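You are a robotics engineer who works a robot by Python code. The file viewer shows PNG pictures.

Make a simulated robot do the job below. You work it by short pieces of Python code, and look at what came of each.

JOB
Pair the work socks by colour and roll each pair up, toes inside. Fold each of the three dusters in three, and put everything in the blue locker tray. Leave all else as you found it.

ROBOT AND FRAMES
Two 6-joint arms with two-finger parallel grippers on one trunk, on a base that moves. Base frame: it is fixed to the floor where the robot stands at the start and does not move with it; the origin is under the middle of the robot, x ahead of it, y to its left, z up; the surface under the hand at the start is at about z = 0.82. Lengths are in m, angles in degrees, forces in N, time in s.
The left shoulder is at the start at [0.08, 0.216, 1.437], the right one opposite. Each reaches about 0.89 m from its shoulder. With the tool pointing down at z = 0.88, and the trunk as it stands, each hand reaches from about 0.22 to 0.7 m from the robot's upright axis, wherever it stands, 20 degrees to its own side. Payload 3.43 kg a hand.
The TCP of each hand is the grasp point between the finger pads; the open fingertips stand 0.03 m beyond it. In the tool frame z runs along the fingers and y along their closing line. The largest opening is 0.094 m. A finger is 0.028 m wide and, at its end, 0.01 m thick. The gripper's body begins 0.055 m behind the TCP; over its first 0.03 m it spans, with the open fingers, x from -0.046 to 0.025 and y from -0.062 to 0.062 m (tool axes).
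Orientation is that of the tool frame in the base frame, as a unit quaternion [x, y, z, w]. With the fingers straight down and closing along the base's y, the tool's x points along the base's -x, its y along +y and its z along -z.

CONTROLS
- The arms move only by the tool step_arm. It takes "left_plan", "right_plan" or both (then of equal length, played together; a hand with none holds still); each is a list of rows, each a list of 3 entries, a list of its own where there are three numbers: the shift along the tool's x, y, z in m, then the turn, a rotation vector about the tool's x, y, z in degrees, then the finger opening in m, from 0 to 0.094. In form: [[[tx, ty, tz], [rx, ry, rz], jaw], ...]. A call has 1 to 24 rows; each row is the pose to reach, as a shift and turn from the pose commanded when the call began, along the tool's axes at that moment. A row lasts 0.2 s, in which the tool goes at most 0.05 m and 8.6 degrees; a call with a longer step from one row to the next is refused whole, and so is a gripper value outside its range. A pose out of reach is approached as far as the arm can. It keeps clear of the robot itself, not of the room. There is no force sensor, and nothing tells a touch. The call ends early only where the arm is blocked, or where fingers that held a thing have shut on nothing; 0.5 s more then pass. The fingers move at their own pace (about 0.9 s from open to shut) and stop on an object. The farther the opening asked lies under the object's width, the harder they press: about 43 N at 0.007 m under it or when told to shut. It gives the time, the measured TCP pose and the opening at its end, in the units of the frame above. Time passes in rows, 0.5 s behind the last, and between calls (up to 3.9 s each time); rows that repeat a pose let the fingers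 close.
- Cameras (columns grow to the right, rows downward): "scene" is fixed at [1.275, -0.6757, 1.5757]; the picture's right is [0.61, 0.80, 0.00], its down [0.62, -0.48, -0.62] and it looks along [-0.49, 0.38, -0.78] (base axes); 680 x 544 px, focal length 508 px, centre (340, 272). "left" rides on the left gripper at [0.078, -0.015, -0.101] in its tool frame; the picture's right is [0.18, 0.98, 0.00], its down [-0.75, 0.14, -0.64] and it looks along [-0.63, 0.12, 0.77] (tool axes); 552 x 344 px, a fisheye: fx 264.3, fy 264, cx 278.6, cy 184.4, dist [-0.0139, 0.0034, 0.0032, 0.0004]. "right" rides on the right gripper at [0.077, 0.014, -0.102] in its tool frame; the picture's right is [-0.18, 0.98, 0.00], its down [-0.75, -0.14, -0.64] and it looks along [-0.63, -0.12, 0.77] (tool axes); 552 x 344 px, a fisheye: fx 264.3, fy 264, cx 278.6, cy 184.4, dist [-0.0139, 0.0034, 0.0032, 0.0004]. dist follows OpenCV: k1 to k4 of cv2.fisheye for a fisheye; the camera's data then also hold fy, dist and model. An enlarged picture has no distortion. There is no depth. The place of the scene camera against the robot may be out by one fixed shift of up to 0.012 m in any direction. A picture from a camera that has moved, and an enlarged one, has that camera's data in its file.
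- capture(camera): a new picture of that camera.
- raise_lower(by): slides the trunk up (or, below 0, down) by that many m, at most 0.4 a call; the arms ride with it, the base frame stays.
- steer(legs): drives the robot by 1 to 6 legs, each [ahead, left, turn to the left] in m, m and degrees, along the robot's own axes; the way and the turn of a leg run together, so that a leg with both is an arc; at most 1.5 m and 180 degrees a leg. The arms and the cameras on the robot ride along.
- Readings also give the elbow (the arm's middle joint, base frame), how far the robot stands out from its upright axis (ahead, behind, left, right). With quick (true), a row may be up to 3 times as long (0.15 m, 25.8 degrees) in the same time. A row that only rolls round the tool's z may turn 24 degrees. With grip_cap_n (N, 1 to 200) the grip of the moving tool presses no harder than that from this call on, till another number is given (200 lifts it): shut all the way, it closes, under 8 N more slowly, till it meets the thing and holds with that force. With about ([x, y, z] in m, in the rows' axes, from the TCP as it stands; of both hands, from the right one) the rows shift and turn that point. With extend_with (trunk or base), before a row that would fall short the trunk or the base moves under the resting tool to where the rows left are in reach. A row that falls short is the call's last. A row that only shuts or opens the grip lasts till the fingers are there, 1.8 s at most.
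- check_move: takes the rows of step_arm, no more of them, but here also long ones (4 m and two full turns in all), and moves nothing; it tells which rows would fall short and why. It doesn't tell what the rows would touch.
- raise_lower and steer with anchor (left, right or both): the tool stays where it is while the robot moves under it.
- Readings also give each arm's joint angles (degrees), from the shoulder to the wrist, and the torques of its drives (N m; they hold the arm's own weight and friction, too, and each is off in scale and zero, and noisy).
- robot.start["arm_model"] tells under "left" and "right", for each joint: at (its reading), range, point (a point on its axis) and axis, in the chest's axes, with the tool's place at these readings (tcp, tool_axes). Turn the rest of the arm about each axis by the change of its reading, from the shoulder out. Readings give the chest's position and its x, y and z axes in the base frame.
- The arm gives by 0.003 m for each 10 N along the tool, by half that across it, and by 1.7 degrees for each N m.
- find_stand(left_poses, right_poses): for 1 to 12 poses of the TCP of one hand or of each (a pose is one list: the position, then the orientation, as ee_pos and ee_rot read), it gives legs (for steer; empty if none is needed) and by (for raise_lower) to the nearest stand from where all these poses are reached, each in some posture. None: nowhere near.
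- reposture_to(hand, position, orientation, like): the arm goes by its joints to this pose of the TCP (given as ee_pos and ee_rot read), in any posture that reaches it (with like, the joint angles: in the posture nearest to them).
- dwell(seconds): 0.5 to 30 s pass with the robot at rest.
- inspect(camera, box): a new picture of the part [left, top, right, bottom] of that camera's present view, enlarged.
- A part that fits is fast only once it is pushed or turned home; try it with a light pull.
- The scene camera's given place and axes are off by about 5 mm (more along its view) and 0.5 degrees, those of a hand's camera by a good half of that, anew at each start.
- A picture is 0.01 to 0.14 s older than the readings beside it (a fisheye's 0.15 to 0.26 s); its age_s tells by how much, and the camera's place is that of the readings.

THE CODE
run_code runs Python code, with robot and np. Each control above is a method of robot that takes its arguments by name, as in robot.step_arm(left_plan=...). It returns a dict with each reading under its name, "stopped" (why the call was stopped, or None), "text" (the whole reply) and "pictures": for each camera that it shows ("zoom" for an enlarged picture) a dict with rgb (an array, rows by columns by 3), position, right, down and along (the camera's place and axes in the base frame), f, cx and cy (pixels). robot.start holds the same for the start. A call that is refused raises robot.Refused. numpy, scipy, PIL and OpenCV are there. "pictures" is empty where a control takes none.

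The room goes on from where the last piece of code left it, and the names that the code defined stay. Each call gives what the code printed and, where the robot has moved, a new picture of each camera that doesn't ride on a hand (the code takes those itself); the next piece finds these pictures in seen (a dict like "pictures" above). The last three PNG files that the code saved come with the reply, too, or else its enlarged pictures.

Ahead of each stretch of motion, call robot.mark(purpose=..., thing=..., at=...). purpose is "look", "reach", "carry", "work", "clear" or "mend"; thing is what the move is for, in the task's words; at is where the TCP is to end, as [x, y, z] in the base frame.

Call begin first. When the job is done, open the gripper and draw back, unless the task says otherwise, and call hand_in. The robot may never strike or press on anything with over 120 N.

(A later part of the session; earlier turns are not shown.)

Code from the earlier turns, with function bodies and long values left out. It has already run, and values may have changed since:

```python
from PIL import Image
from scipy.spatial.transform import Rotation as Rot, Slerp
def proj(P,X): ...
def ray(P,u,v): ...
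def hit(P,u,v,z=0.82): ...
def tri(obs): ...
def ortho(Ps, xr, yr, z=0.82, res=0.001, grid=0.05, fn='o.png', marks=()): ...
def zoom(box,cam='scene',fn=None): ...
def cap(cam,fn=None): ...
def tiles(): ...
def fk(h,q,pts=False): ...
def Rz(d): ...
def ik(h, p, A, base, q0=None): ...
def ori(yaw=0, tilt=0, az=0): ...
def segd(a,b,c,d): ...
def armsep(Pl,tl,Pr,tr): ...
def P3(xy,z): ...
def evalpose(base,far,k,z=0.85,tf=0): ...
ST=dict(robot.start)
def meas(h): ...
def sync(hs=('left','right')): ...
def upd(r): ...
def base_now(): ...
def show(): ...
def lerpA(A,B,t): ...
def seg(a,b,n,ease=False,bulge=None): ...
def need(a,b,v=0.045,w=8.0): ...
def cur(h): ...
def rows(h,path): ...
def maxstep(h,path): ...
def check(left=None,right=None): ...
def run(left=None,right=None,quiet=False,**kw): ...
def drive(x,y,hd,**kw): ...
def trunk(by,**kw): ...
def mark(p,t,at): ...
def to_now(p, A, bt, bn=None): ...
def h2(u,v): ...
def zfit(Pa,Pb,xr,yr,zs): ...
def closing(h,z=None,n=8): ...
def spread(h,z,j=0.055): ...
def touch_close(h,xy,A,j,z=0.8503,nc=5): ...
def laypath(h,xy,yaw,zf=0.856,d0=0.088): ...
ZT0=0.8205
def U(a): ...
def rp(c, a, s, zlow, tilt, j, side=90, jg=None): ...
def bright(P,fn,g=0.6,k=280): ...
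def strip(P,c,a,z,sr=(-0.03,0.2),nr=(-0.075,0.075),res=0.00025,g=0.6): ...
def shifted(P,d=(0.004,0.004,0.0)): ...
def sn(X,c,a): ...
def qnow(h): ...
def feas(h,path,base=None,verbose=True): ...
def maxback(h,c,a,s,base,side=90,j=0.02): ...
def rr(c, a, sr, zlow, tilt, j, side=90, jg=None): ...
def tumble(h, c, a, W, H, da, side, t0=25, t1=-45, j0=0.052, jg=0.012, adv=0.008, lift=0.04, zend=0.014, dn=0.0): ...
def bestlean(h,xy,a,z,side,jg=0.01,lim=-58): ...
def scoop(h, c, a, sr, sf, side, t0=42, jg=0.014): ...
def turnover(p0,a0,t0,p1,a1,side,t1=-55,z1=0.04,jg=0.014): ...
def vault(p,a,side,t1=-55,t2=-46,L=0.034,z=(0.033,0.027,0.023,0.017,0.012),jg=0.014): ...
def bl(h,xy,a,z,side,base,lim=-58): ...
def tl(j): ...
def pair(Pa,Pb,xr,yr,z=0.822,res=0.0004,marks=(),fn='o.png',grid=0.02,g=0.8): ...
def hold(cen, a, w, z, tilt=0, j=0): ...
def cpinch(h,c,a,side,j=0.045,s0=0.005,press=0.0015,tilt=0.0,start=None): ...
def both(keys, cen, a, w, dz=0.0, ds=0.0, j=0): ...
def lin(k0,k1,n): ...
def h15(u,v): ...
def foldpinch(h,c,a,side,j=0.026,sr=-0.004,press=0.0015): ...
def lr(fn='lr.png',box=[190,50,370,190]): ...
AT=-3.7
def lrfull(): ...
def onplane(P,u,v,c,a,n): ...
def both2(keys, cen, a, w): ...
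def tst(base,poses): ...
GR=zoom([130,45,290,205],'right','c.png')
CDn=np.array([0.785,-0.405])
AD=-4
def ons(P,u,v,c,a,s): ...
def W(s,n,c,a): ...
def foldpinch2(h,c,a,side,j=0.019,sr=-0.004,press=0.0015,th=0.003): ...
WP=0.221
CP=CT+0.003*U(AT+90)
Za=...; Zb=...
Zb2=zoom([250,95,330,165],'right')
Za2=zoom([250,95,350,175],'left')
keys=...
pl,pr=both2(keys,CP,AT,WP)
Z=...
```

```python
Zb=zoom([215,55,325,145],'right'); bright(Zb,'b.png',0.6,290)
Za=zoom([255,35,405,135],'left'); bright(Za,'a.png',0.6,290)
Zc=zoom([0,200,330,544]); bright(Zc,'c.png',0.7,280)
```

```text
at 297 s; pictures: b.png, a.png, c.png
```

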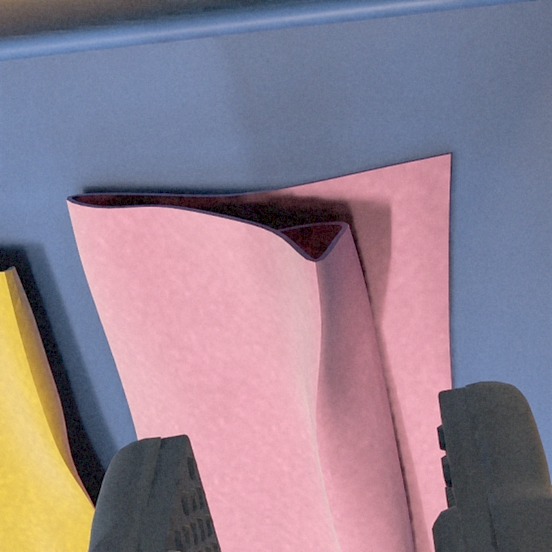

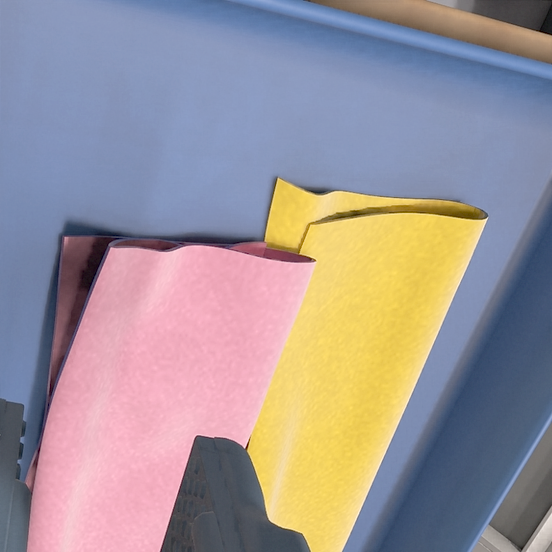

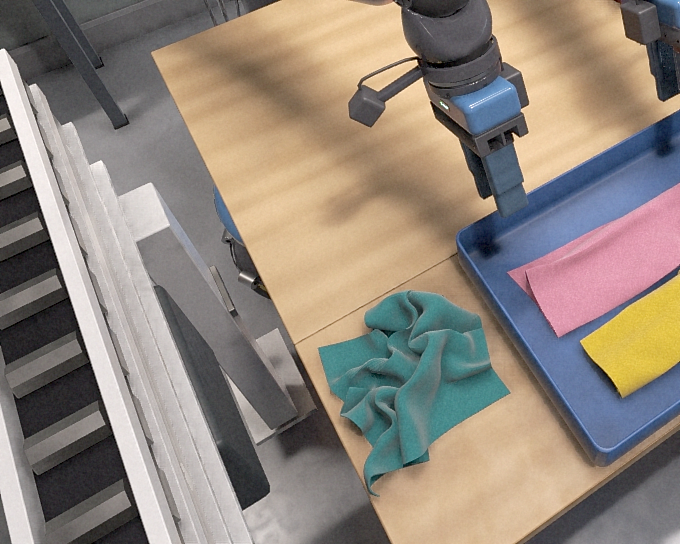

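```python
for uv in [(487,128),(420,122),(350,122),(478,200),(465,250),(375,200),(372,270)]: print(uv,hit(GR,*uv,ZT0+0.002).round(4))
ZG=zoom([185,375,335,515]); ZGs=shifted(ZG)
ortho(ZGs,(0.87,1.08),(-0.71,-0.49),z=ZT0+0.002,res=0.0003,grid=0.02,fn='a.png')
def lean(ps,a,deg,w=0.014):
    # lean the hand's top toward the left (a+90) by deg about the finger's left bottom edge
    p,A,j=ps; tip=p+0.03*A[:,2]; piv=tip+np.sign(deg)*w*np.r_[U(a+90),0]
    R=Rot.from_rotvec(-np.radians(deg)*np.r_[U(a),0]).as_matrix()
    return (piv+R@(p-piv),R@A,j)
cA=np.array([0.907,-0.654])+0.014*U(-6+90)
b=base_now()
for z in (1.32,1.30,1.28):
    print(z,tst(b[:3]+(z,),[('A%d'%d,'right',lean(rp(cA,-6,0.024,-0.0015,0,0.04,90),-6,d)) for d in (0,7)]))
g=lean(rp(cA,-6,0.024,-0.0015,0,0.04,90),-6,7); print(g[0],g[0]+g[1]@np.array([0.077,0.014,-0.102]))
```

```text
(487, 128) [ 0.9052 -0.6528  0.8225]
(420, 122) [ 0.9276 -0.657   0.8225]
(350, 122) [ 0.9525 -0.6596  0.8225]
(478, 200) [ 0.9131 -0.6303  0.8225]
(465, 250) [ 0.9219 -0.6129  0.8225]
(375, 200) [ 0.9517 -0.6335  0.8225]
(372, 270) [ 0.9614 -0.6075  0.8225]
1.32 A0 NO0.010 el25 wr-79 | A7 NO0.011 el25 wr-79
1.3 A0 NO0.004 el25 wr-81 | A7 NO0.005 el25 wr-82
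1.28 A0 ok el27 wr-85 | A7 ok el25 wr-84
[ 0.932725   -0.63884554  0.85048256] [ 0.91211235 -0.70102695  0.9611062 ]
at 297 s; pictures: a.png
```

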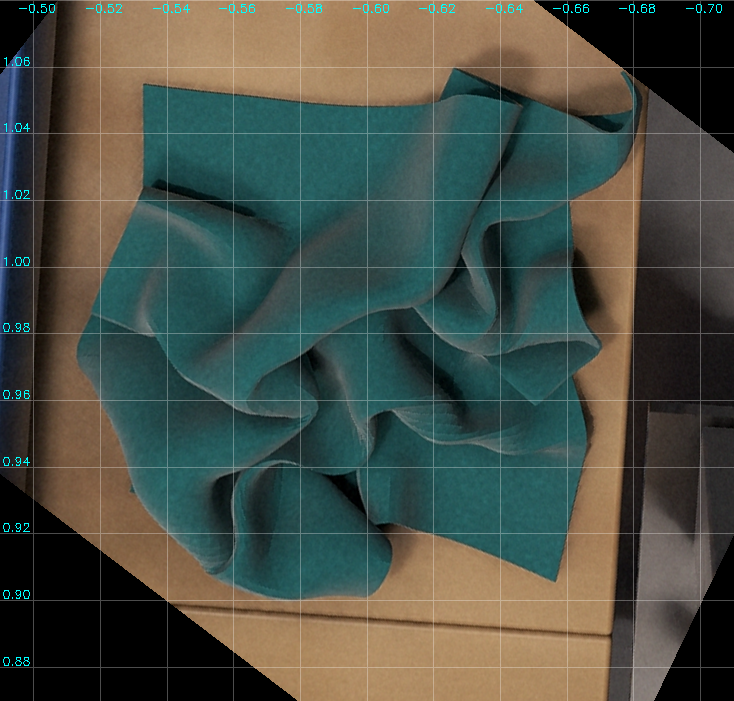

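```python
aA=-13; cA=np.array([0.9057,-0.6542])+0.013*U(aA+90)
dzT=0.052
hr=lean(rp(cA,aA,0.022,0.035+dzT,0,0.04,90),aA,6)
hl=rp(np.array([0.83,-0.37]),-10,0,0.085+dzT,6,0.042,-90)
n=max(need(cur('left'),hl,0.035,7),need(cur('right'),hr,0.035,7))
pl=seg(cur('left'),hl,n,ease=True); pr=seg(cur('right'),hr,n,ease=True,bulge=(-0.015,0,0.012))
print(n,feas('left',pl),feas('right',pr),maxstep('left',pl),maxstep('right',pr),[round(np.linalg.norm((a[0]-b[0])[:2]),3) for a,b in zip(pl,pr)])
if feas('left',pl) and feas('right',pr):
    mark('reach','green duster',hr[0]-np.array([0,0,dzT]))
    ok=run(pl,pr,quiet=True)
    trunk(-dzT)
    L2=cap('left'); R2=cap('right'); lrfull()
    g0=rp(cA,aA,0.023,0,0,0.038,90); tip=g0[0]+0.03*g0[1][:,2]
    mk=[tip+g0[1][:,0]*a+g0[1][:,1]*b for a in (-0.014,0.014) for b in (-0.029,-0.019,0.019,0.029)]
    ortho(R2,(0.87,1.0),(-0.69,-0.57),z=ZT0+0.002,res=0.0002,grid=0.02,fn='a.png',marks=mk)
```

```text
not feasible left [(4, np.float64(0.0045), [-16.0, 34.0, 90.0, -2.0, -115.0, -80.0]), (5, np.float64(0.0149), [-18.0, 34.0, 90.0, -1.0, -115.0, -78.0])]
6 False True (np.float64(0.03705507559818087), np.float64(3.8830166446142678)) (np.float64(0.04028034349721902), np.float64(5.465910490929768)) [np.float64(0.227), np.float64(0.236), np.float64(0.249), np.float64(0.264), np.float64(0.28), np.float64(0.293)]
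not feasible left [(4, np.float64(0.0045), [-16.0, 34.0, 90.0, -2.0, -115.0, -80.0]), (5, np.float64(0.0149), [-18.0, 34.0, 90.0, -1.0, -115.0, -78.0])]
at 297 s; pictures: none, as the robot has not moved
```

```python
hl=rp(np.array([0.83,-0.37]),-10,0,0.075+dzT,15,0.042,-90)
n=max(need(cur('left'),hl,0.035,7),need(cur('right'),hr,0.035,7))
pl=seg(cur('left'),hl,n,ease=True); pr=seg(cur('right'),hr,n,ease=True,bulge=(-0.015,0,0.012))
print(n,feas('left',pl),feas('right',pr),maxstep('left',pl),maxstep('right',pr),[round(np.linalg.norm((a[0]-b[0])[:2]),3) for a,b in zip(pl,pr)])
if feas('left',pl) and feas('right',pr):
    mark('reach','green duster',hr[0]-np.array([0,0,dzT]))
    ok=run(pl,pr,quiet=True)
    trunk(-dzT)
    L2=cap('left'); R2=cap('right'); lrfull()
    g0=rp(cA,aA,0.023,0,0,0.038,90); tip=g0[0]+0.03*g0[1][:,2]
    mk=[tip+g0[1][:,0]*a+g0[1][:,1]*b for a in (-0.014,0.014) for b in (-0.029,-0.019,0.019,0.029)]
    ortho(R2,(0.87,1.0),(-0.69,-0.57),z=ZT0+0.002,res=0.0002,grid=0.02,fn='a.png',marks=mk)
```

```text
6 True True (np.float64(0.03728225285666401), np.float64(2.237111326374625)) (np.float64(0.04028034349721902), np.float64(5.465910490929768)) [np.float64(0.227), np.float64(0.237), np.float64(0.25), np.float64(0.265), np.float64(0.282), np.float64(0.295)]
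left [ 0.8217 -0.3687  0.932 ] err [0. 0. 0.] ang 0.0 jaw 0.0431 q [-19.2, 29.2, 0.0, 97.7, -3.7, -112.4, -78.4] tq [1.29, 15.67, 0.26, 6.19, -0.1, 0.3, -0.29]
right [ 0.9316 -0.6435  0.8858] err [0. 0. 0.] ang 0.0 jaw 0.0387 q [-1.9, 56.5, 0.0, 38.6, -5.9, -96.1, -79.7] tq [0.68, 17.54, -0.05, 9.46, -0.27, -0.13, -0.05]
t 299.9 base (0.2301, -0.377, -4.2, 1.2673) stopped None
at 300 s; pictures: scene, lr.png, a.png
```

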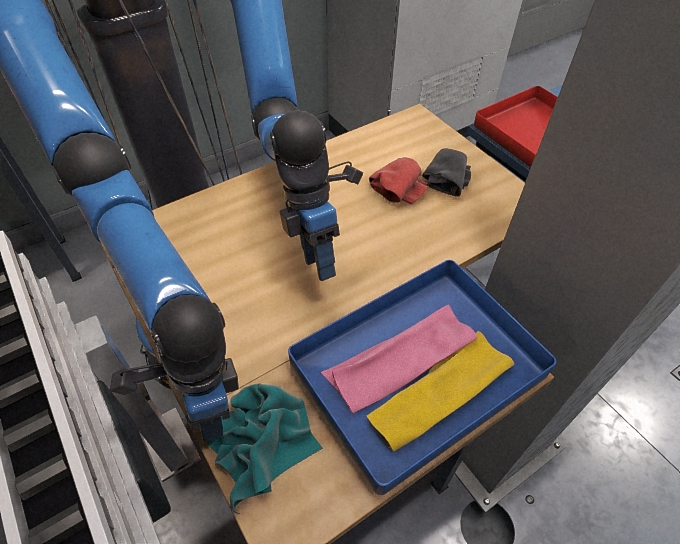

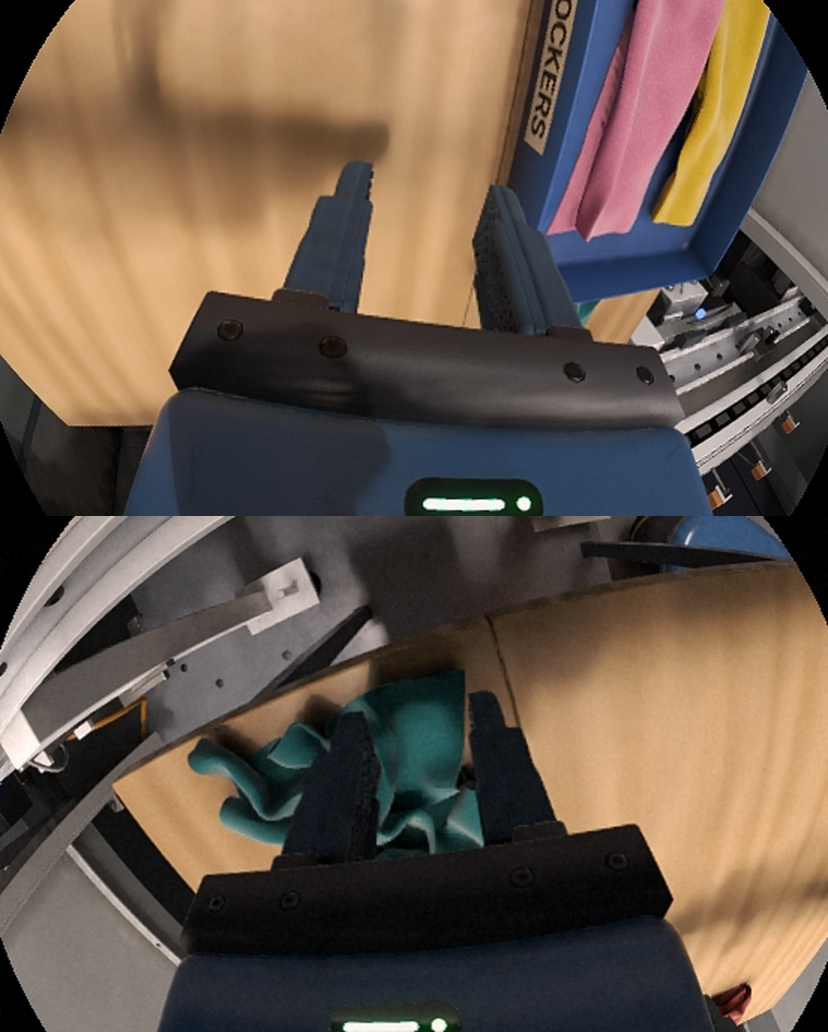

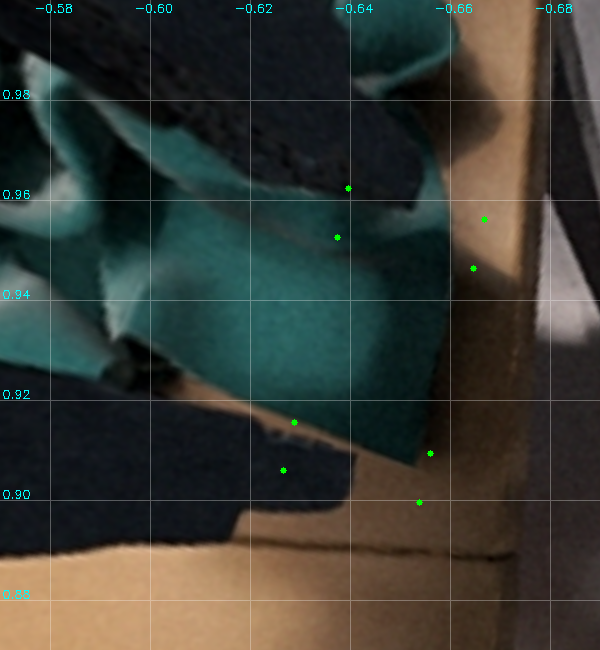

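```python
aA=-16; cA=np.array([0.9118,-0.6402])
def cpinch2(h,c,a,side,j,s0,ln,press=0.0015):
    f=lambda ps: lean(ps,a,ln)
    g0=f(rp(c,a,s0+j/2,0.012,0,j,side)); g1=f(rp(c,a,s0+j/2,-press,0,j,side))
    pa=seg(cur(h),g0,max(2,need(cur(h),g0,0.03)))+seg(g0,g1,2)
    for jj in np.linspace(j,0.013,6)[1:]: pa.append(f(rp(c,a,s0+j/2+(j-jj)*0.03,-press,0,jj,side)))
    pa+=[f(rp(c,a,s0+0.53*j,-press,0,0,side,jg=0.003))]*2
    return pa
pr=cpinch2('right',cA,aA,90,0.04,0.006,5.5)
pe=rp(np.array([0.79,-0.615]),-10,0,0.02,13,0,90)
pr2=seg(pr[-1],pe,6,ease=True,bulge=(0,0,0.004))
print(feas('right',pr+pr2),maxstep('right',pr+pr2))
if feas('right',pr+pr2):
    mark('reach','green duster',pr[-1][0])
    ok=run(None,pr)
    if ok and ST['right_gripper_width']>0.0012:
        mark('carry','green duster',pr2[-1][0])
        ok=run(None,pr2)
    L2=cap('left'); R2=cap('right'); lrfull()
    Z=zoom([150,300,400,500],fn='z.png')
```

```text
not feasible right [(3, np.float64(0.0028), [-2.0, 60.0, 25.0, -5.0, -86.0, -76.0]), (4, np.float64(0.0029), [-2.0, 60.0, 25.0, -5.0, -86.0, -76.0]), (5, np.float64(0.003), [-2.0, 60.0, 25.0, -5.0, -86.0, -76.0]), (6, np.float64(0.0031), [-2.0, 60.0, 25.0, -5.0, -86.0, -76.0]), (7, np.float64(0.0032), [-2.0, 60.0, 25.0, -5.0, -86.0, -76.0]), (8, np.float64(0.0033), [-2.0, 60.0, 25.0, -5.0, -86.0, -76.0]), (9, np.float64(0.0036), [-2.0, 60.0, 25.0, -5.0, -86.0, -76.0]), (10, np.float64(0.0036), [-2.0, 60.0, 25.0, -5.0, -86.0, -76.0])]
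False (np.float64(0.0326818939662568), np.float64(3.1716719423497044))
not feasible right [(3, np.float64(0.0028), [-2.0, 60.0, 25.0, -5.0, -86.0, -76.0]), (4, np.float64(0.0029), [-2.0, 60.0, 25.0, -5.0, -86.0, -76.0]), (5, np.float64(0.003), [-2.0, 60.0, 25.0, -5.0, -86.0, -76.0]), (6, np.float64(0.0031), [-2.0, 60.0, 25.0, -5.0, -86.0, -76.0]), (7, np.float64(0.0032), [-2.0, 60.0, 25.0, -5.0, -86.0, -76.0]), (8, np.float64(0.0033), [-2.0, 60.0, 25.0, -5.0, -86.0, -76.0]), (9, np.float64(0.0036), [-2.0, 60.0, 25.0, -5.0, -86.0, -76.0]), (10, np.float64(0.0036), [-2.0, 60.0, 25.0, -5.0, -86.0, -76.0])]
at 300 s; pictures: none, as the robot has not moved
```

```python
b=base_now(); 
print(feas('right',pr[3:],b[:3]+(b[3]-0.02,)), tst(b[:3]+(b[3]-0.02,),[('p','right',pr[-1])]))
if feas('right',pr[3:],b[:3]+(b[3]-0.02,)):
    mark('reach','green duster',pr[-1][0])
    trunk(-0.02)
    pr=cpinch2('right',cA,aA,90,0.04,0.006,5.5)[1:]
    pe=rp(np.array([0.79,-0.615]),-10,0,0.02,15,0,90)
    pr2=seg(pr[-1],pe,6,ease=True,bulge=(0,0,0.004))
    print(feas('right',pr+pr2),maxstep('right',pr+pr2))
    if feas('right',pr+pr2):
        ok=run(None,pr)
        if ok and ST['right_gripper_width']>0.0012:
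            mark('carry','green duster',pr2[-1][0])
            ok=run(None,pr2)
        L2=cap('left'); R2=cap('right'); lrfull()
        Z=zoom([150,300,400,500],fn='z.png')
```

```text
True p ok el26 wr-89
left [ 0.8214 -0.3682  0.9118] err [0. 0. 0.] ang 0.0 jaw 0.0431 q [-19.1, 29.1, 0.0, 97.7, -3.7, -112.3, -78.4] tq [0.95, 15.45, -0.69, 5.28, -0.19, 0.49, -0.15]
right [ 0.9312 -0.6434  0.8657] err [0. 0. 0.] ang 0.0 jaw 0.0387 q [-1.9, 56.5, 0.0, 38.4, -5.9, -95.9, -79.6] tq [-0.46, 17.91, 0.06, 8.84, -0.29, 0.04, 0.05]
t 300.9 base (0.2301, -0.3771, -4.2, 1.2481) stopped None
True (np.float64(0.032888994118822165), np.float64(3.525212344224875))
left [ 0.8217 -0.368   0.9121] err [0.3 0.2 0.3] ang 0.0 jaw 0.0431 q [-19.1, 29.1, 0.0, 97.7, -3.7, -112.3, -78.4] tq [0.17, 16.04, -0.07, 5.99, -0.18, 0.39, -0.22]
right [ 0.9394 -0.6448  0.8527] err [0.6 0.1 2.5] ang 0.3 jaw 0.0028 q [-1.6, 61.1, 0.0, 26.8, -5.2, -89.0, -76.1] tq [0.56, 16.19, -0.01, 7.31, -0.34, -0.03, 0.01]
t 308.9 base (0.2301, -0.377, -4.2, 1.2481) stopped None
left [ 0.8223 -0.3682  0.9117] err [ 0.9  0.  -0.1] ang 0.0 jaw 0.0431 q [-19.1, 29.1, 0.0, 97.7, -3.7, -112.3, -78.4] tq [0.29, 15.81, -0.23, 5.59, -0.18, 0.38, -0.2]
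right [ 0.7821 -0.6137  0.8723] err [-0.3 -0.   0.2] ang 0.4 jaw 0.0028 q [-3.1, 19.3, 0.0, 105.9, -2.1, -110.3, -81.7] tq [-0.41, 10.91, 0.09, 8.8, -0.27, 0.49, 0.02]
t 310.8 base (0.2301, -0.377, -4.2, 1.2481) stopped None
at 311 s; pictures: scene, lr.png, z.png
```

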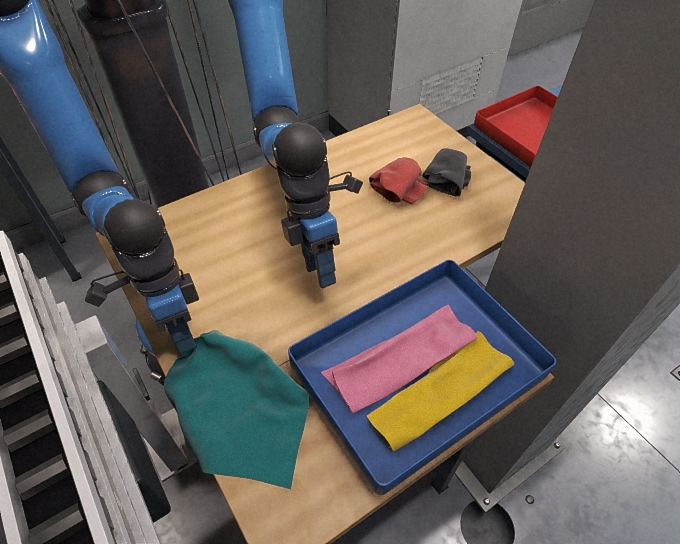

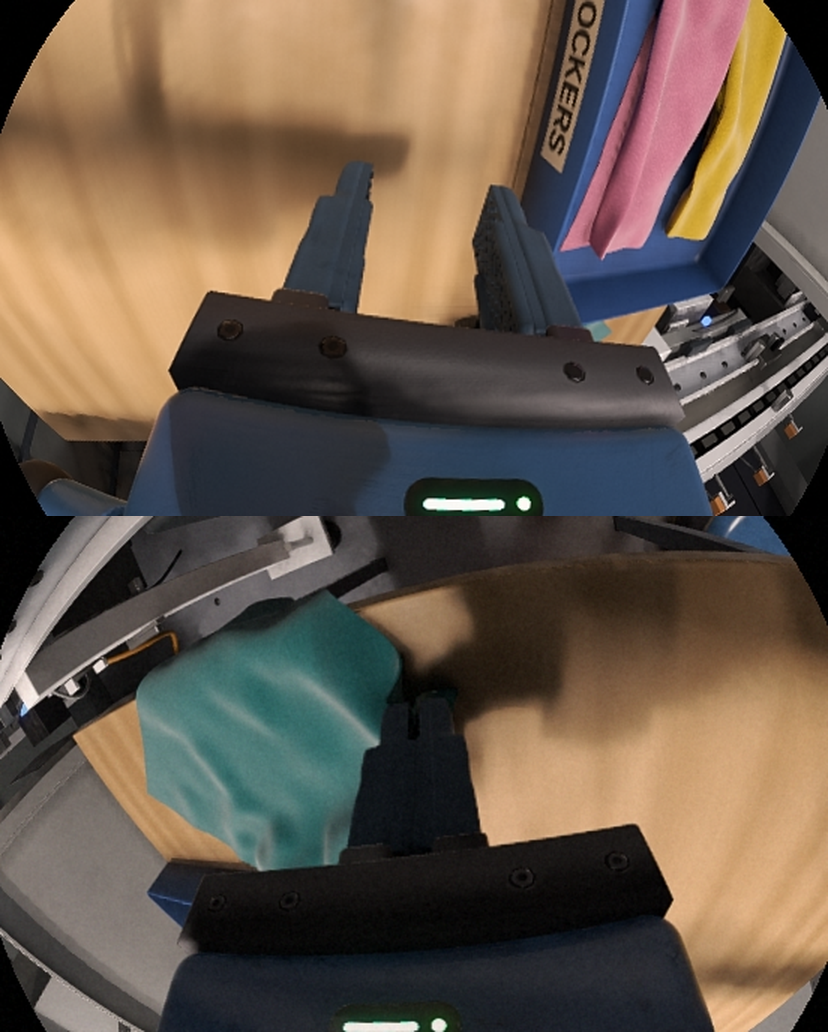

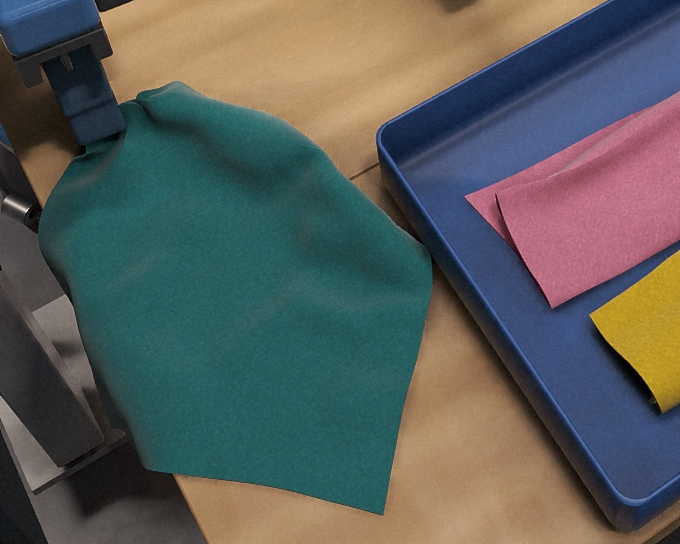

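```python
b=base_now(); B2=b[:3]+(1.385,)
pe=rp(np.array([0.615,-0.535]),-2,0,0.02,12,0,90)
pr2=seg(cur('right'),pe,7,ease=True,bulge=(-0.006,-0.018,0))
hl=rp(np.array([0.80,-0.36]),-22,0,0.085,6,0.044,-90)
pl2=seg(cur('left'),hl,7,ease=True)
print(feas('right',pr2,B2),feas('left',pl2,B2),maxstep('right',pr2))
if feas('right',pr2,B2) and feas('left',pl2,B2):
    mark('carry','green duster',pr2[-1][0])
    trunk(1.385-b[3],anchor='both')
    pr2=seg(cur('right'),pe,7,ease=True,bulge=(-0.006,-0.018,0)); pl2=seg(cur('left'),hl,7,ease=True)
    pr2=[(p,A,0) for p,A,j in pr2]
    ok=run(pl2,pr2)
    L2=cap('left'); R2=cap('right'); lrfull()
    Z=zoom([110,220,360,420],fn='z.png')
```

```text
True True (np.float64(0.033908204808278004), np.float64(1.5193353085698544))
left [ 0.8221 -0.3682  0.9111] err [0. 0. 0.] ang 0.0 jaw 0.0431 q [-19.1, 21.9, 0.0, 83.4, -3.4, -90.9, -77.1] tq [0.15, 15.0, -0.3, 6.63, -0.16, 0.32, -0.22]
right [ 0.7825 -0.6135  0.8719] err [0. 0. 0.] ang 0.0 jaw 0.0028 q [-3.1, 13.1, 0.0, 89.1, -2.0, -87.4, -80.8] tq [0.14, 9.89, 0.04, 9.94, -0.21, 0.29, 0.04]
t 314.0 base (0.2301, -0.377, -4.2, 1.3838) stopped None
left [ 0.7962 -0.3589  0.9393] err [-0.9 -0.1  0.6] ang 0.5 jaw 0.0431 q [-18.1, 23.2, 0.0, 87.5, -0.4, -104.6, -90.1] tq [0.33, 15.61, -0.24, 6.03, -0.09, 0.15, -0.17]
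right [ 0.6081 -0.5347  0.8714] err [-0.7  0.1 -0.5] ang 0.1 jaw 0.0028 q [-17.6, -11.6, 0.0, 117.4, -3.2, -94.1, -74.9] tq [-0.17, 3.55, 0.07, 9.8, -0.27, 0.38, 0.05]
t 316.7 base (0.2301, -0.377, -4.2, 1.3838) stopped None
at 317 s; pictures: scene, lr.png, z.png
```

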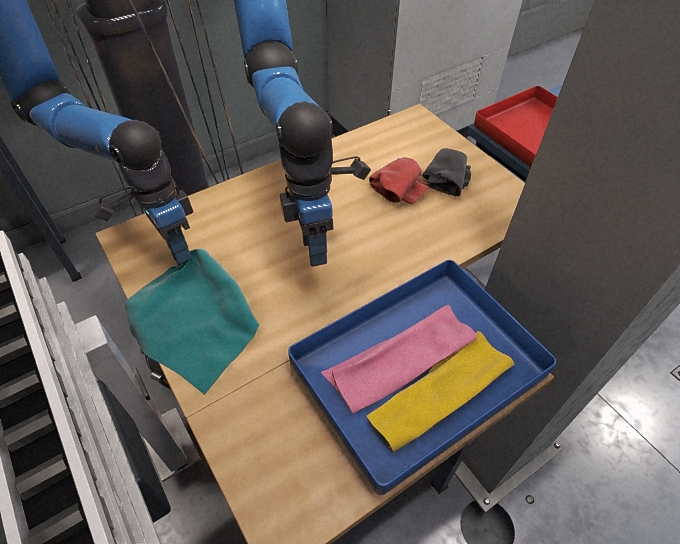

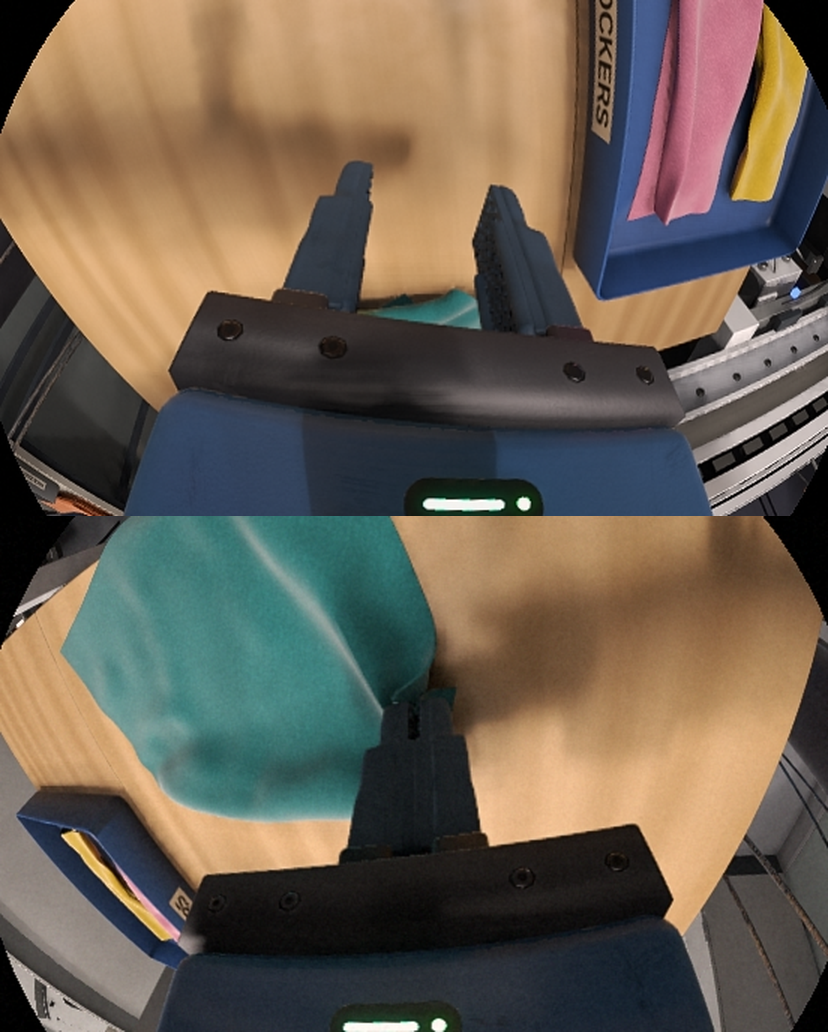

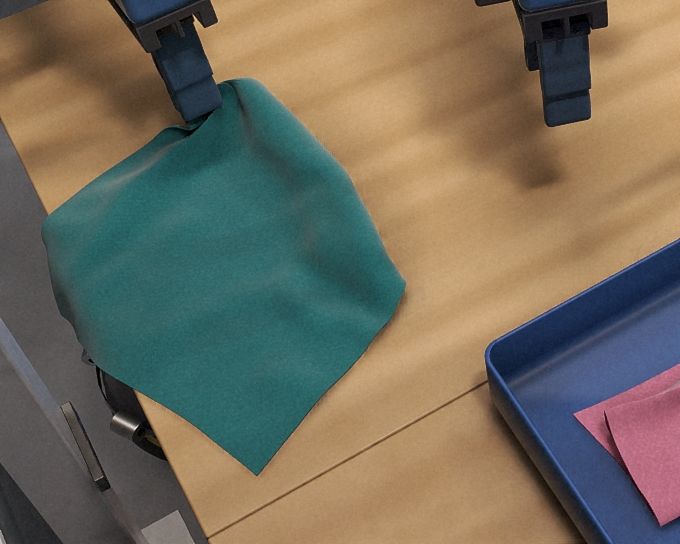

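```python
Za=zoom([230,170,330,235],'left'); bright(Za,'a.png',0.6,290)
Zs=shifted(Z)
ortho(Zs,(0.56,0.92),(-0.72,-0.40),z=ZT0+0.004,res=0.0005,grid=0.02,fn='b.png')
print(hit(L2,*h15(408,296),ZT0+0.002).round(4),hit(L2,*h15(457,290),ZT0+0.01).round(4))
bright(R2,'c.png')
```

```text
[ 0.7758 -0.4839  0.8225] [ 0.8125 -0.4812  0.8305]
at 317 s; pictures: a.png, b.png, c.png
```

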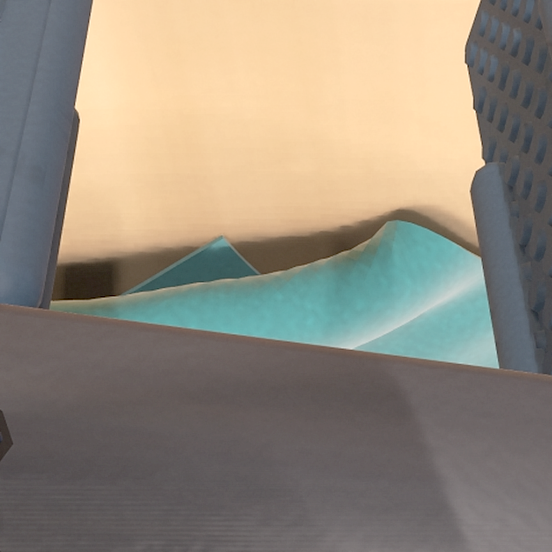

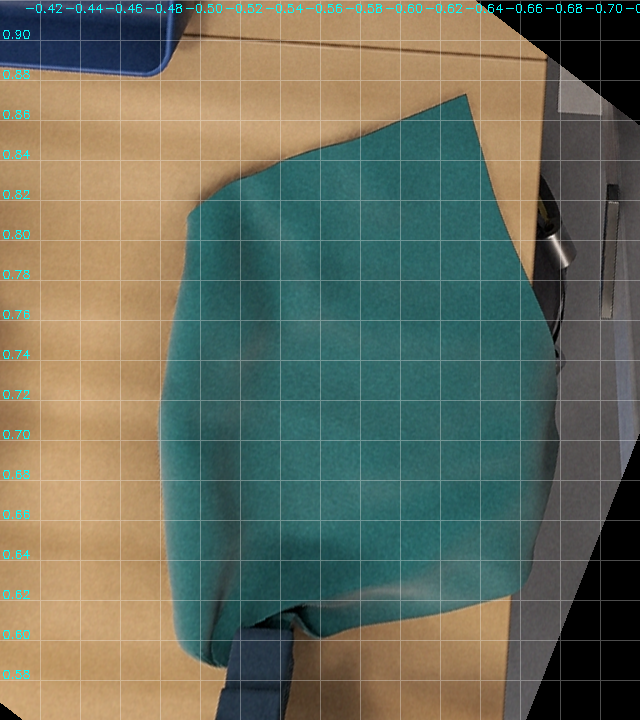

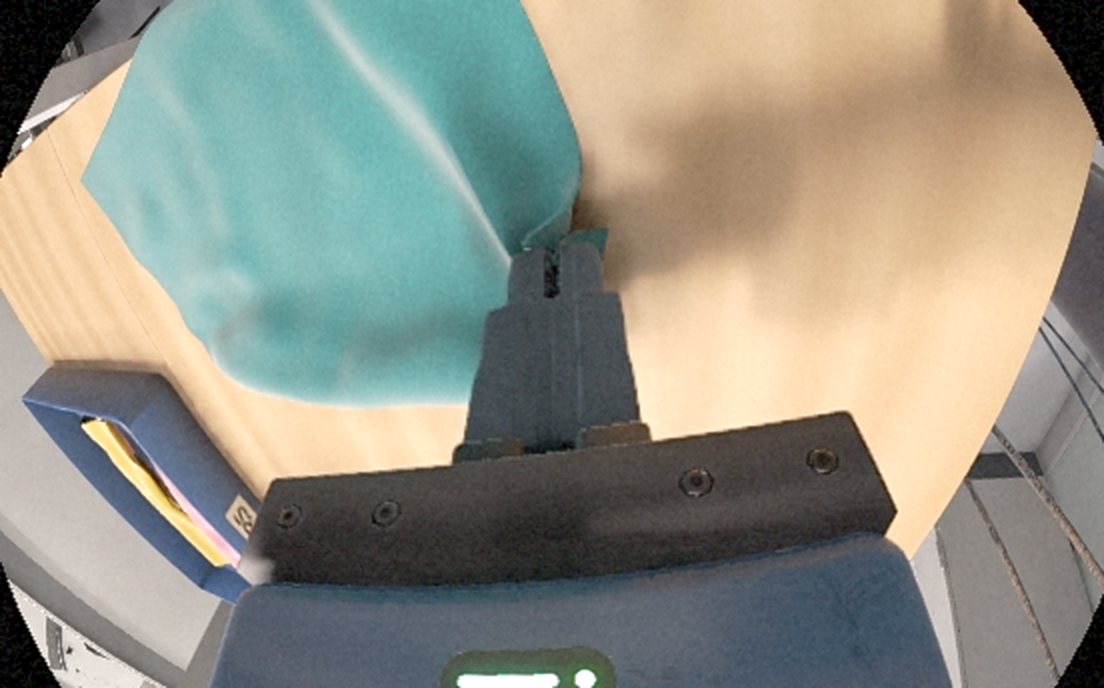

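```python
tipB=hit(Za,222,237,ZT0+0.002); e1=hit(Za,125,293,ZT0+0.002); e2=hit(Za,260,273,ZT0+0.002)
print(tipB.round(4),np.degrees(np.arctan2(*(e1-tipB)[1::-1])),np.degrees(np.arctan2(*(e2-tipB)[1::-1])),e1.round(4),e2.round(4))
aB=-48; jB=0.044
fc=tipB[:2]+0.009*U(aB)+0.0*U(aB+90)      # middle of the inner fingertip
def fp(xy,z,a=aB): return rp(xy,a,-(jB/2+0.005),z,-4,jB,-90)
k0=fp(fc+0.024*U(95),0.012); k1=fp(fc+0.014*U(95),0.0055); k2=fp(fc,0.005); k3=fp(fc,-0.001)
pl=seg(cur('left'),k0,5,bulge=(0,0,0.008))+[k1,k2,k3]
k4=fp(fc+0.062*U(98),-0.001)
pl+=seg(k3,k4,5)
k5=rp(tipB[:2]+0.062*U(98),aB,0.012,0.04,0,jB,-90)
pl+=[fp(fc+0.062*U(98),0.012),k5]
print(len(pl),feas('left',pl),maxstep('left',pl),k3[0])
```

```text
[ 0.7743 -0.4813  0.8225] -157.33090859867346 -66.49017963140895 [ 0.7507 -0.4911  0.8225] [ 0.7798 -0.494   0.8225]
15 True (np.float64(0.038033779033172295), np.float64(5.565167407921469)) [ 0.76362755 -0.46946354  0.85165913]
at 317 s; pictures: none, as the robot has not moved
```

```python
aB=-62
fc=tipB[:2]+0.008*U(-66)+0.007*U(-156)
def fp(xy,z,a=aB): return rp(xy,a,-(jB/2+0.005),z,-4,jB,-90)
k0=fp(fc+0.026*U(100),0.014); k1=fp(fc+0.015*U(100),0.0055); k2=fp(fc,0.005); k3=fp(fc,-0.001)
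pl=seg(cur('left'),k0,6,bulge=(0,0,0.008))+[k1,k2,k3]
dB=0.062*U(92)
k4=fp(fc+dB,-0.001,-56)
pl+=seg(k3,k4,5)
k5=rp(fc+dB,-54,0.01,0.04,0,jB,-90)
pl+=[fp(fc+dB,0.012,-56),k5]
print(len(pl),feas('left',pl),maxstep('left',pl),k3[0])
if feas('left',pl):
    mark('work','green duster',k4[0])
    ok=run(pl,None)
    L2=cap('left'); R2=cap('right'); lrfull()
    Z=zoom([110,220,360,420],fn='z.png')
```

```text
16 True (np.float64(0.04342772353482717), np.float64(6.863557225175601)) [ 0.75943741 -0.46944864  0.85165913]
left [ 0.7745 -0.4384  0.8911] err [-0.3 -0.8  0.6] ang 0.2 jaw 0.0431 q [-26.9, 28.5, 0.0, 70.6, -0.1, -99.1, -113.2] tq [0.11, 15.13, -0.25, 6.44, -0.2, 0.17, -0.25]
right [ 0.6083 -0.5352  0.8713] err [-0.5 -0.4 -0.6] ang 0.2 jaw 0.0028 q [-17.7, -11.6, 0.0, 117.4, -3.2, -94.1, -74.9] tq [0.19, 4.0, 0.32, 9.62, -0.19, 0.26, -0.03]
t 320.6 base (0.2301, -0.3771, -4.2, 1.3838) stopped None
at 321 s; pictures: scene, lr.png, z.png
```

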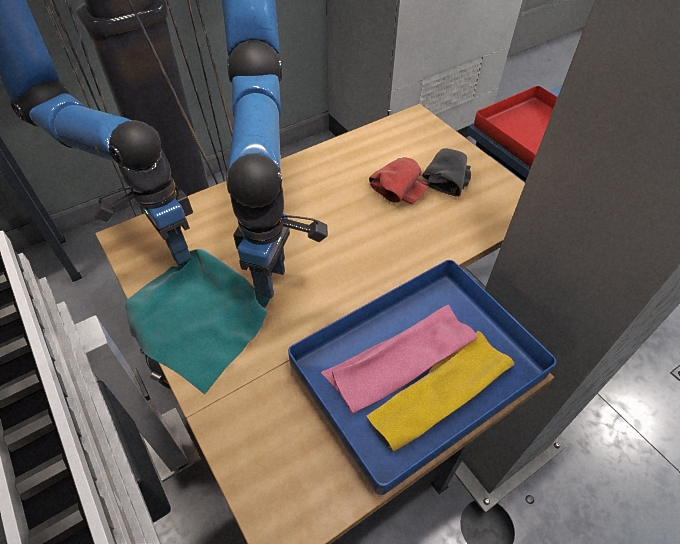

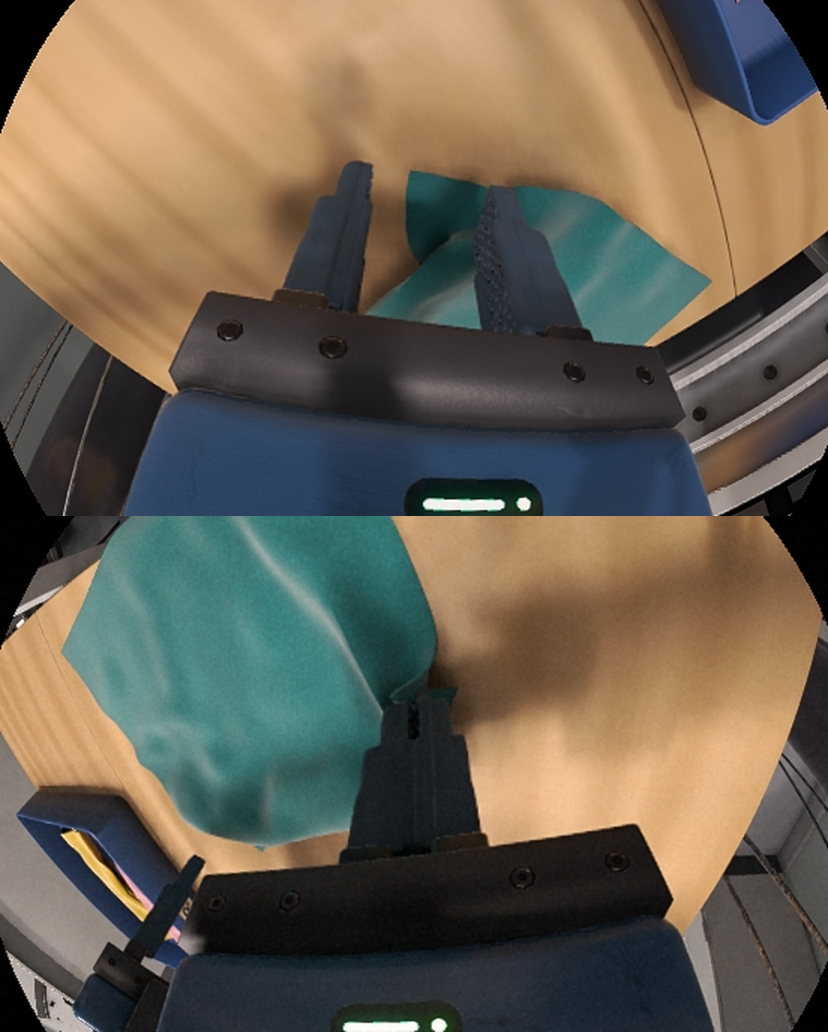

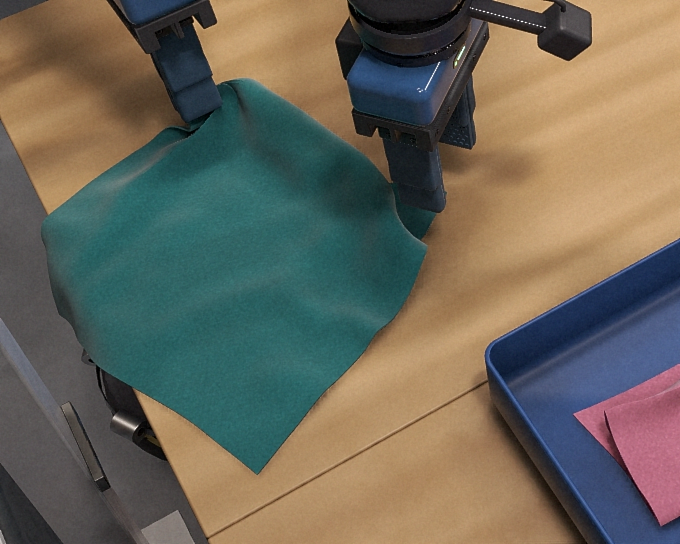

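```python
Za=zoom([235,85,375,215],'left'); bright(Za,'a.png',0.55,290)
ortho(L2,(0.70,0.86),(-0.56,-0.40),z=ZT0+0.002,res=0.00025,grid=0.02,fn='b.png')
ortho(shifted(Z),(0.70,0.86),(-0.56,-0.40),z=ZT0+0.002,res=0.00025,grid=0.02,fn='c.png')
for uv in [(410,171),(450,178),(485,185),(406,215),(412,252),(425,257),(470,225)]: print(uv,hit(L2,*h15(*uv),ZT0+0.002).round(4))
```

```text
(410, 171) [ 0.7722 -0.4359  0.8225]
(450, 178) [ 0.7835 -0.4514  0.8225]
(485, 185) [ 0.7936 -0.4656  0.8225]
(406, 215) [ 0.7539 -0.4519  0.8225]
(412, 252) [ 0.7401 -0.4705  0.8225]
(425, 257) [ 0.7429 -0.4777  0.8225]
(470, 225) [ 0.7736 -0.4784  0.8225]
at 321 s; pictures: a.png, b.png, c.png
```

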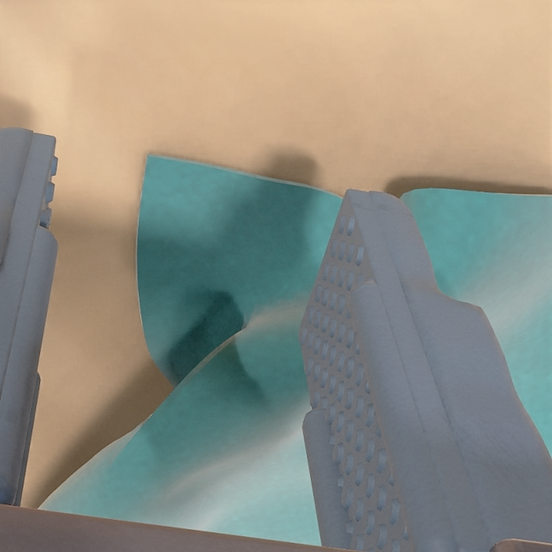

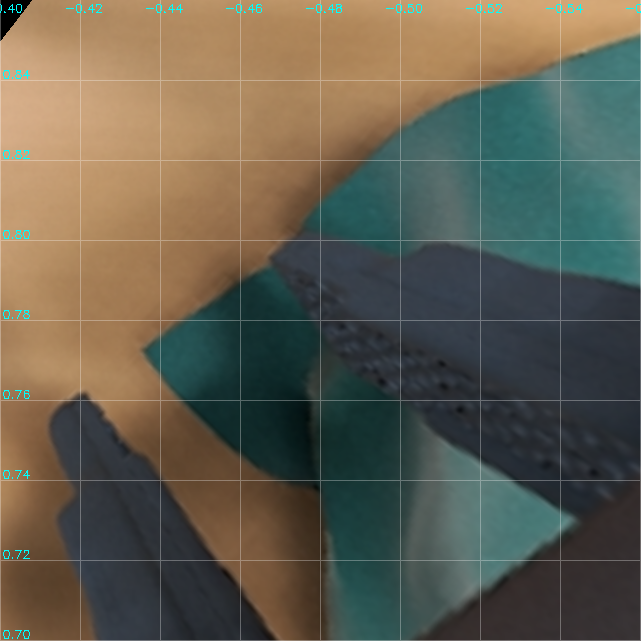

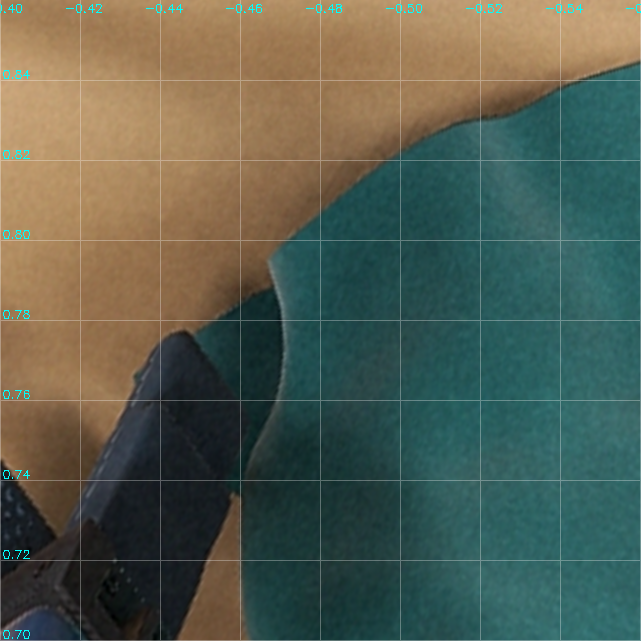

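```python
aB=-54; cB=np.array([0.7713,-0.4353])+0.010*U(aB-90); j=0.04; s0=0.004
sc=s0+j/2
g0=rp(cB,aB,sc-0.017,0.016,0,j,-90); 
pl=seg(cur('left'),g0,2)+[rp(cB,aB,sc-0.012,0.006,0,j,-90),rp(cB,aB,sc,0.005,0,j,-90),rp(cB,aB,sc,-0.0015,0,j,-90)]
for jj in np.linspace(j,0.013,6)[1:]: pl.append(rp(cB,aB,sc+(j-jj)*0.03,-0.0015,0,jj,-90))
pl+=[rp(cB,aB,s0+0.53*j,-0.0015,0,0,-90,jg=0.003)]*2
WG=0.222
l,r=both([(-0.1,0.24,35)],CDn,AD,WG)
m=10
pl2=seg(pl[-1],l[0],m,ease=True,bulge=(0.015,0.012,0.0)); pr2=seg(cur('right'),r[0],m,ease=True,bulge=(0.012,0.0,0.0))
pl2=[(p,A,0) for p,A,j in pl2]; pr2=[(p,A,0) for p,A,j in pr2]
print(feas('left',pl+pl2),feas('right',pr2),maxstep('left',pl+pl2),maxstep('right',pr2),[round(np.linalg.norm(a[0]+0.03*a[1][:,2]-b[0]-0.03*b[1][:,2]),3) for a,b in zip(pl2,pr2)])
if feas('left',pl+pl2) and feas('right',pr2):
    mark('reach','green duster',pl[-1][0])
    ok=run(pl,None)
    if ok and ST['left_gripper_width']>0.0012:
        mark('work','green duster',pl2[-1][0])
        ok=run(pl2,pr2)
    L2=cap('left'); R2=cap('right'); lrfull()
    Z=zoom([130,110,370,302],fn='z.png')
```

```text
True True (np.float64(0.039365432234402885), np.float64(7.487161911171371)) (np.float64(0.028368330535571622), np.float64(2.8626176564539563)) [np.float64(0.178), np.float64(0.175), np.float64(0.175), np.float64(0.178), np.float64(0.183), np.float64(0.19), np.float64(0.199), np.float64(0.208), np.float64(0.216), np.float64(0.222)]
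left [ 0.7772 -0.4623  0.8517] err [-0.8 -0.7  2.7] ang 0.5 jaw 0.0031 q [-29.0, 31.8, 0.0, 57.9, -0.3, -89.5, -111.3] tq [1.44, 14.49, -0.19, 4.48, -0.24, 0.31, -0.14]
right [ 0.6075 -0.5346  0.8718] err [-1.3  0.2 -0.1] ang 0.1 jaw 0.0028 q [-17.6, -11.6, 0.0, 117.4, -3.2, -94.1, -74.9] tq [0.12, 3.86, 0.24, 9.18, -0.25, 0.31, -0.01]
t 329.1 base (0.2301, -0.377, -4.2, 1.3838) stopped None
left [ 0.6749 -0.2858  1.0923] err [-0.9  0.3  0.6] ang 0.5 jaw 0.0028 q [-20.8, 0.9, 0.0, 143.7, -12.4, -110.7, -77.2] tq [1.47, 7.16, 0.03, 4.23, -0.65, 0.68, -0.34]
right [ 0.6591 -0.5057  1.0918] err [-1.2  1.9  0.1] ang 0.5 jaw 0.0025 q [-26.3, 2.5, 0.0, 141.8, -16.0, -111.6, -74.4] tq [0.71, 6.2, 0.11, 7.24, -0.67, 0.59, 0.06]
t 331.6 base (0.23, -0.377, -4.2, 1.3838) stopped None
at 333 s; pictures: scene, lr.png, z.png
```

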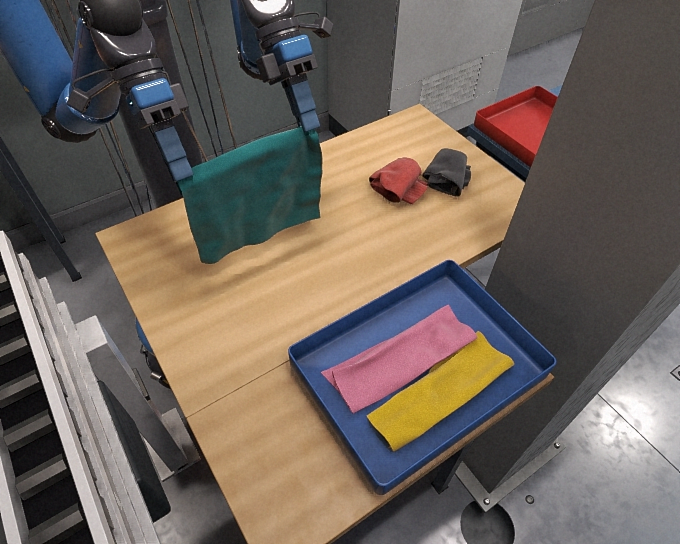

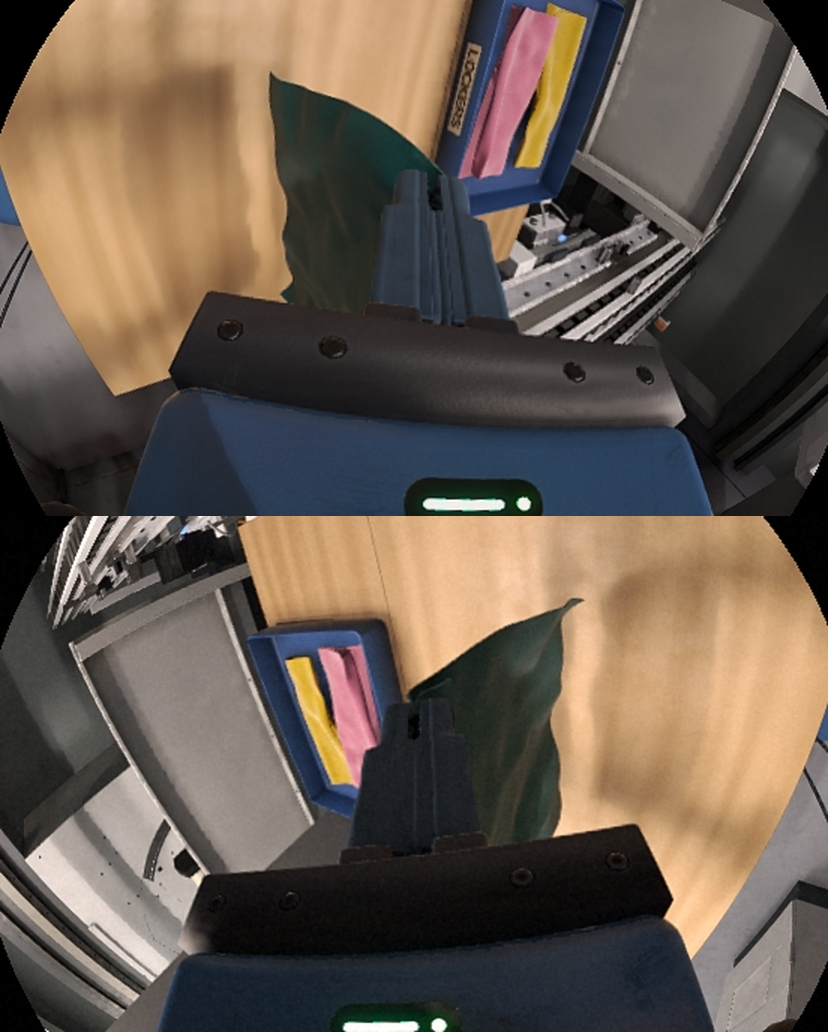

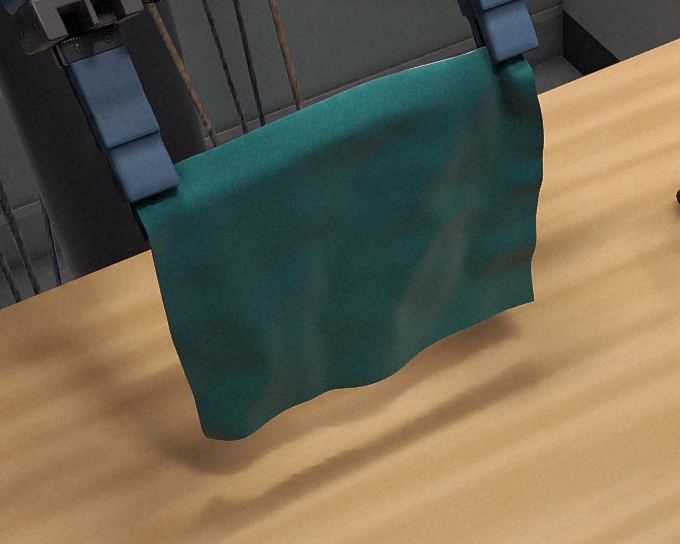

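```python
Za=zoom([150,25,330,205],'left'); bright(Za,'a.png',0.5,300)
Zb=zoom([250,25,430,205],'right'); bright(Zb,'b.png',0.5,300)
Zs=shifted(Z)
X,e=tri([(L2,*h15(270,72)),(Zs,534,301)]); print('L',sn(X,CDn,AD),np.round(e,4))
X,e=tri([(R2,*h15(566,90)),(Zs,206,434)]); print('R',sn(X,CDn,AD),np.round(e,4))
for uv in [(235,440),(280,412),(330,390),(380,383),(430,345)]: print(uv,sn(hit(Zs,*uv,ZT0+0.05),CDn,AD))
for h in ('left','right'): print(h, sn(meas(h)[0]+0.03*meas(h)[1][:,2],CDn,AD))
```

```text
L [-0.0998  0.1201  0.042 ] [0.0005 0.0005]
R [-0.1039 -0.116   0.0555] [0.005 0.005]
(235, 440) [-0.0927 -0.1069  0.05  ]
(280, 412) [-0.0981 -0.073   0.05  ]
(330, 390) [-0.0973 -0.0377  0.05  ]
(380, 383) [-0.0849 -0.0077  0.05  ]
(430, 345) [-0.0965  0.0361  0.05  ]
left [-0.1008  0.111   0.2473]
right [-0.1014 -0.1093  0.2467]
at 335 s; pictures: a.png, b.png
```

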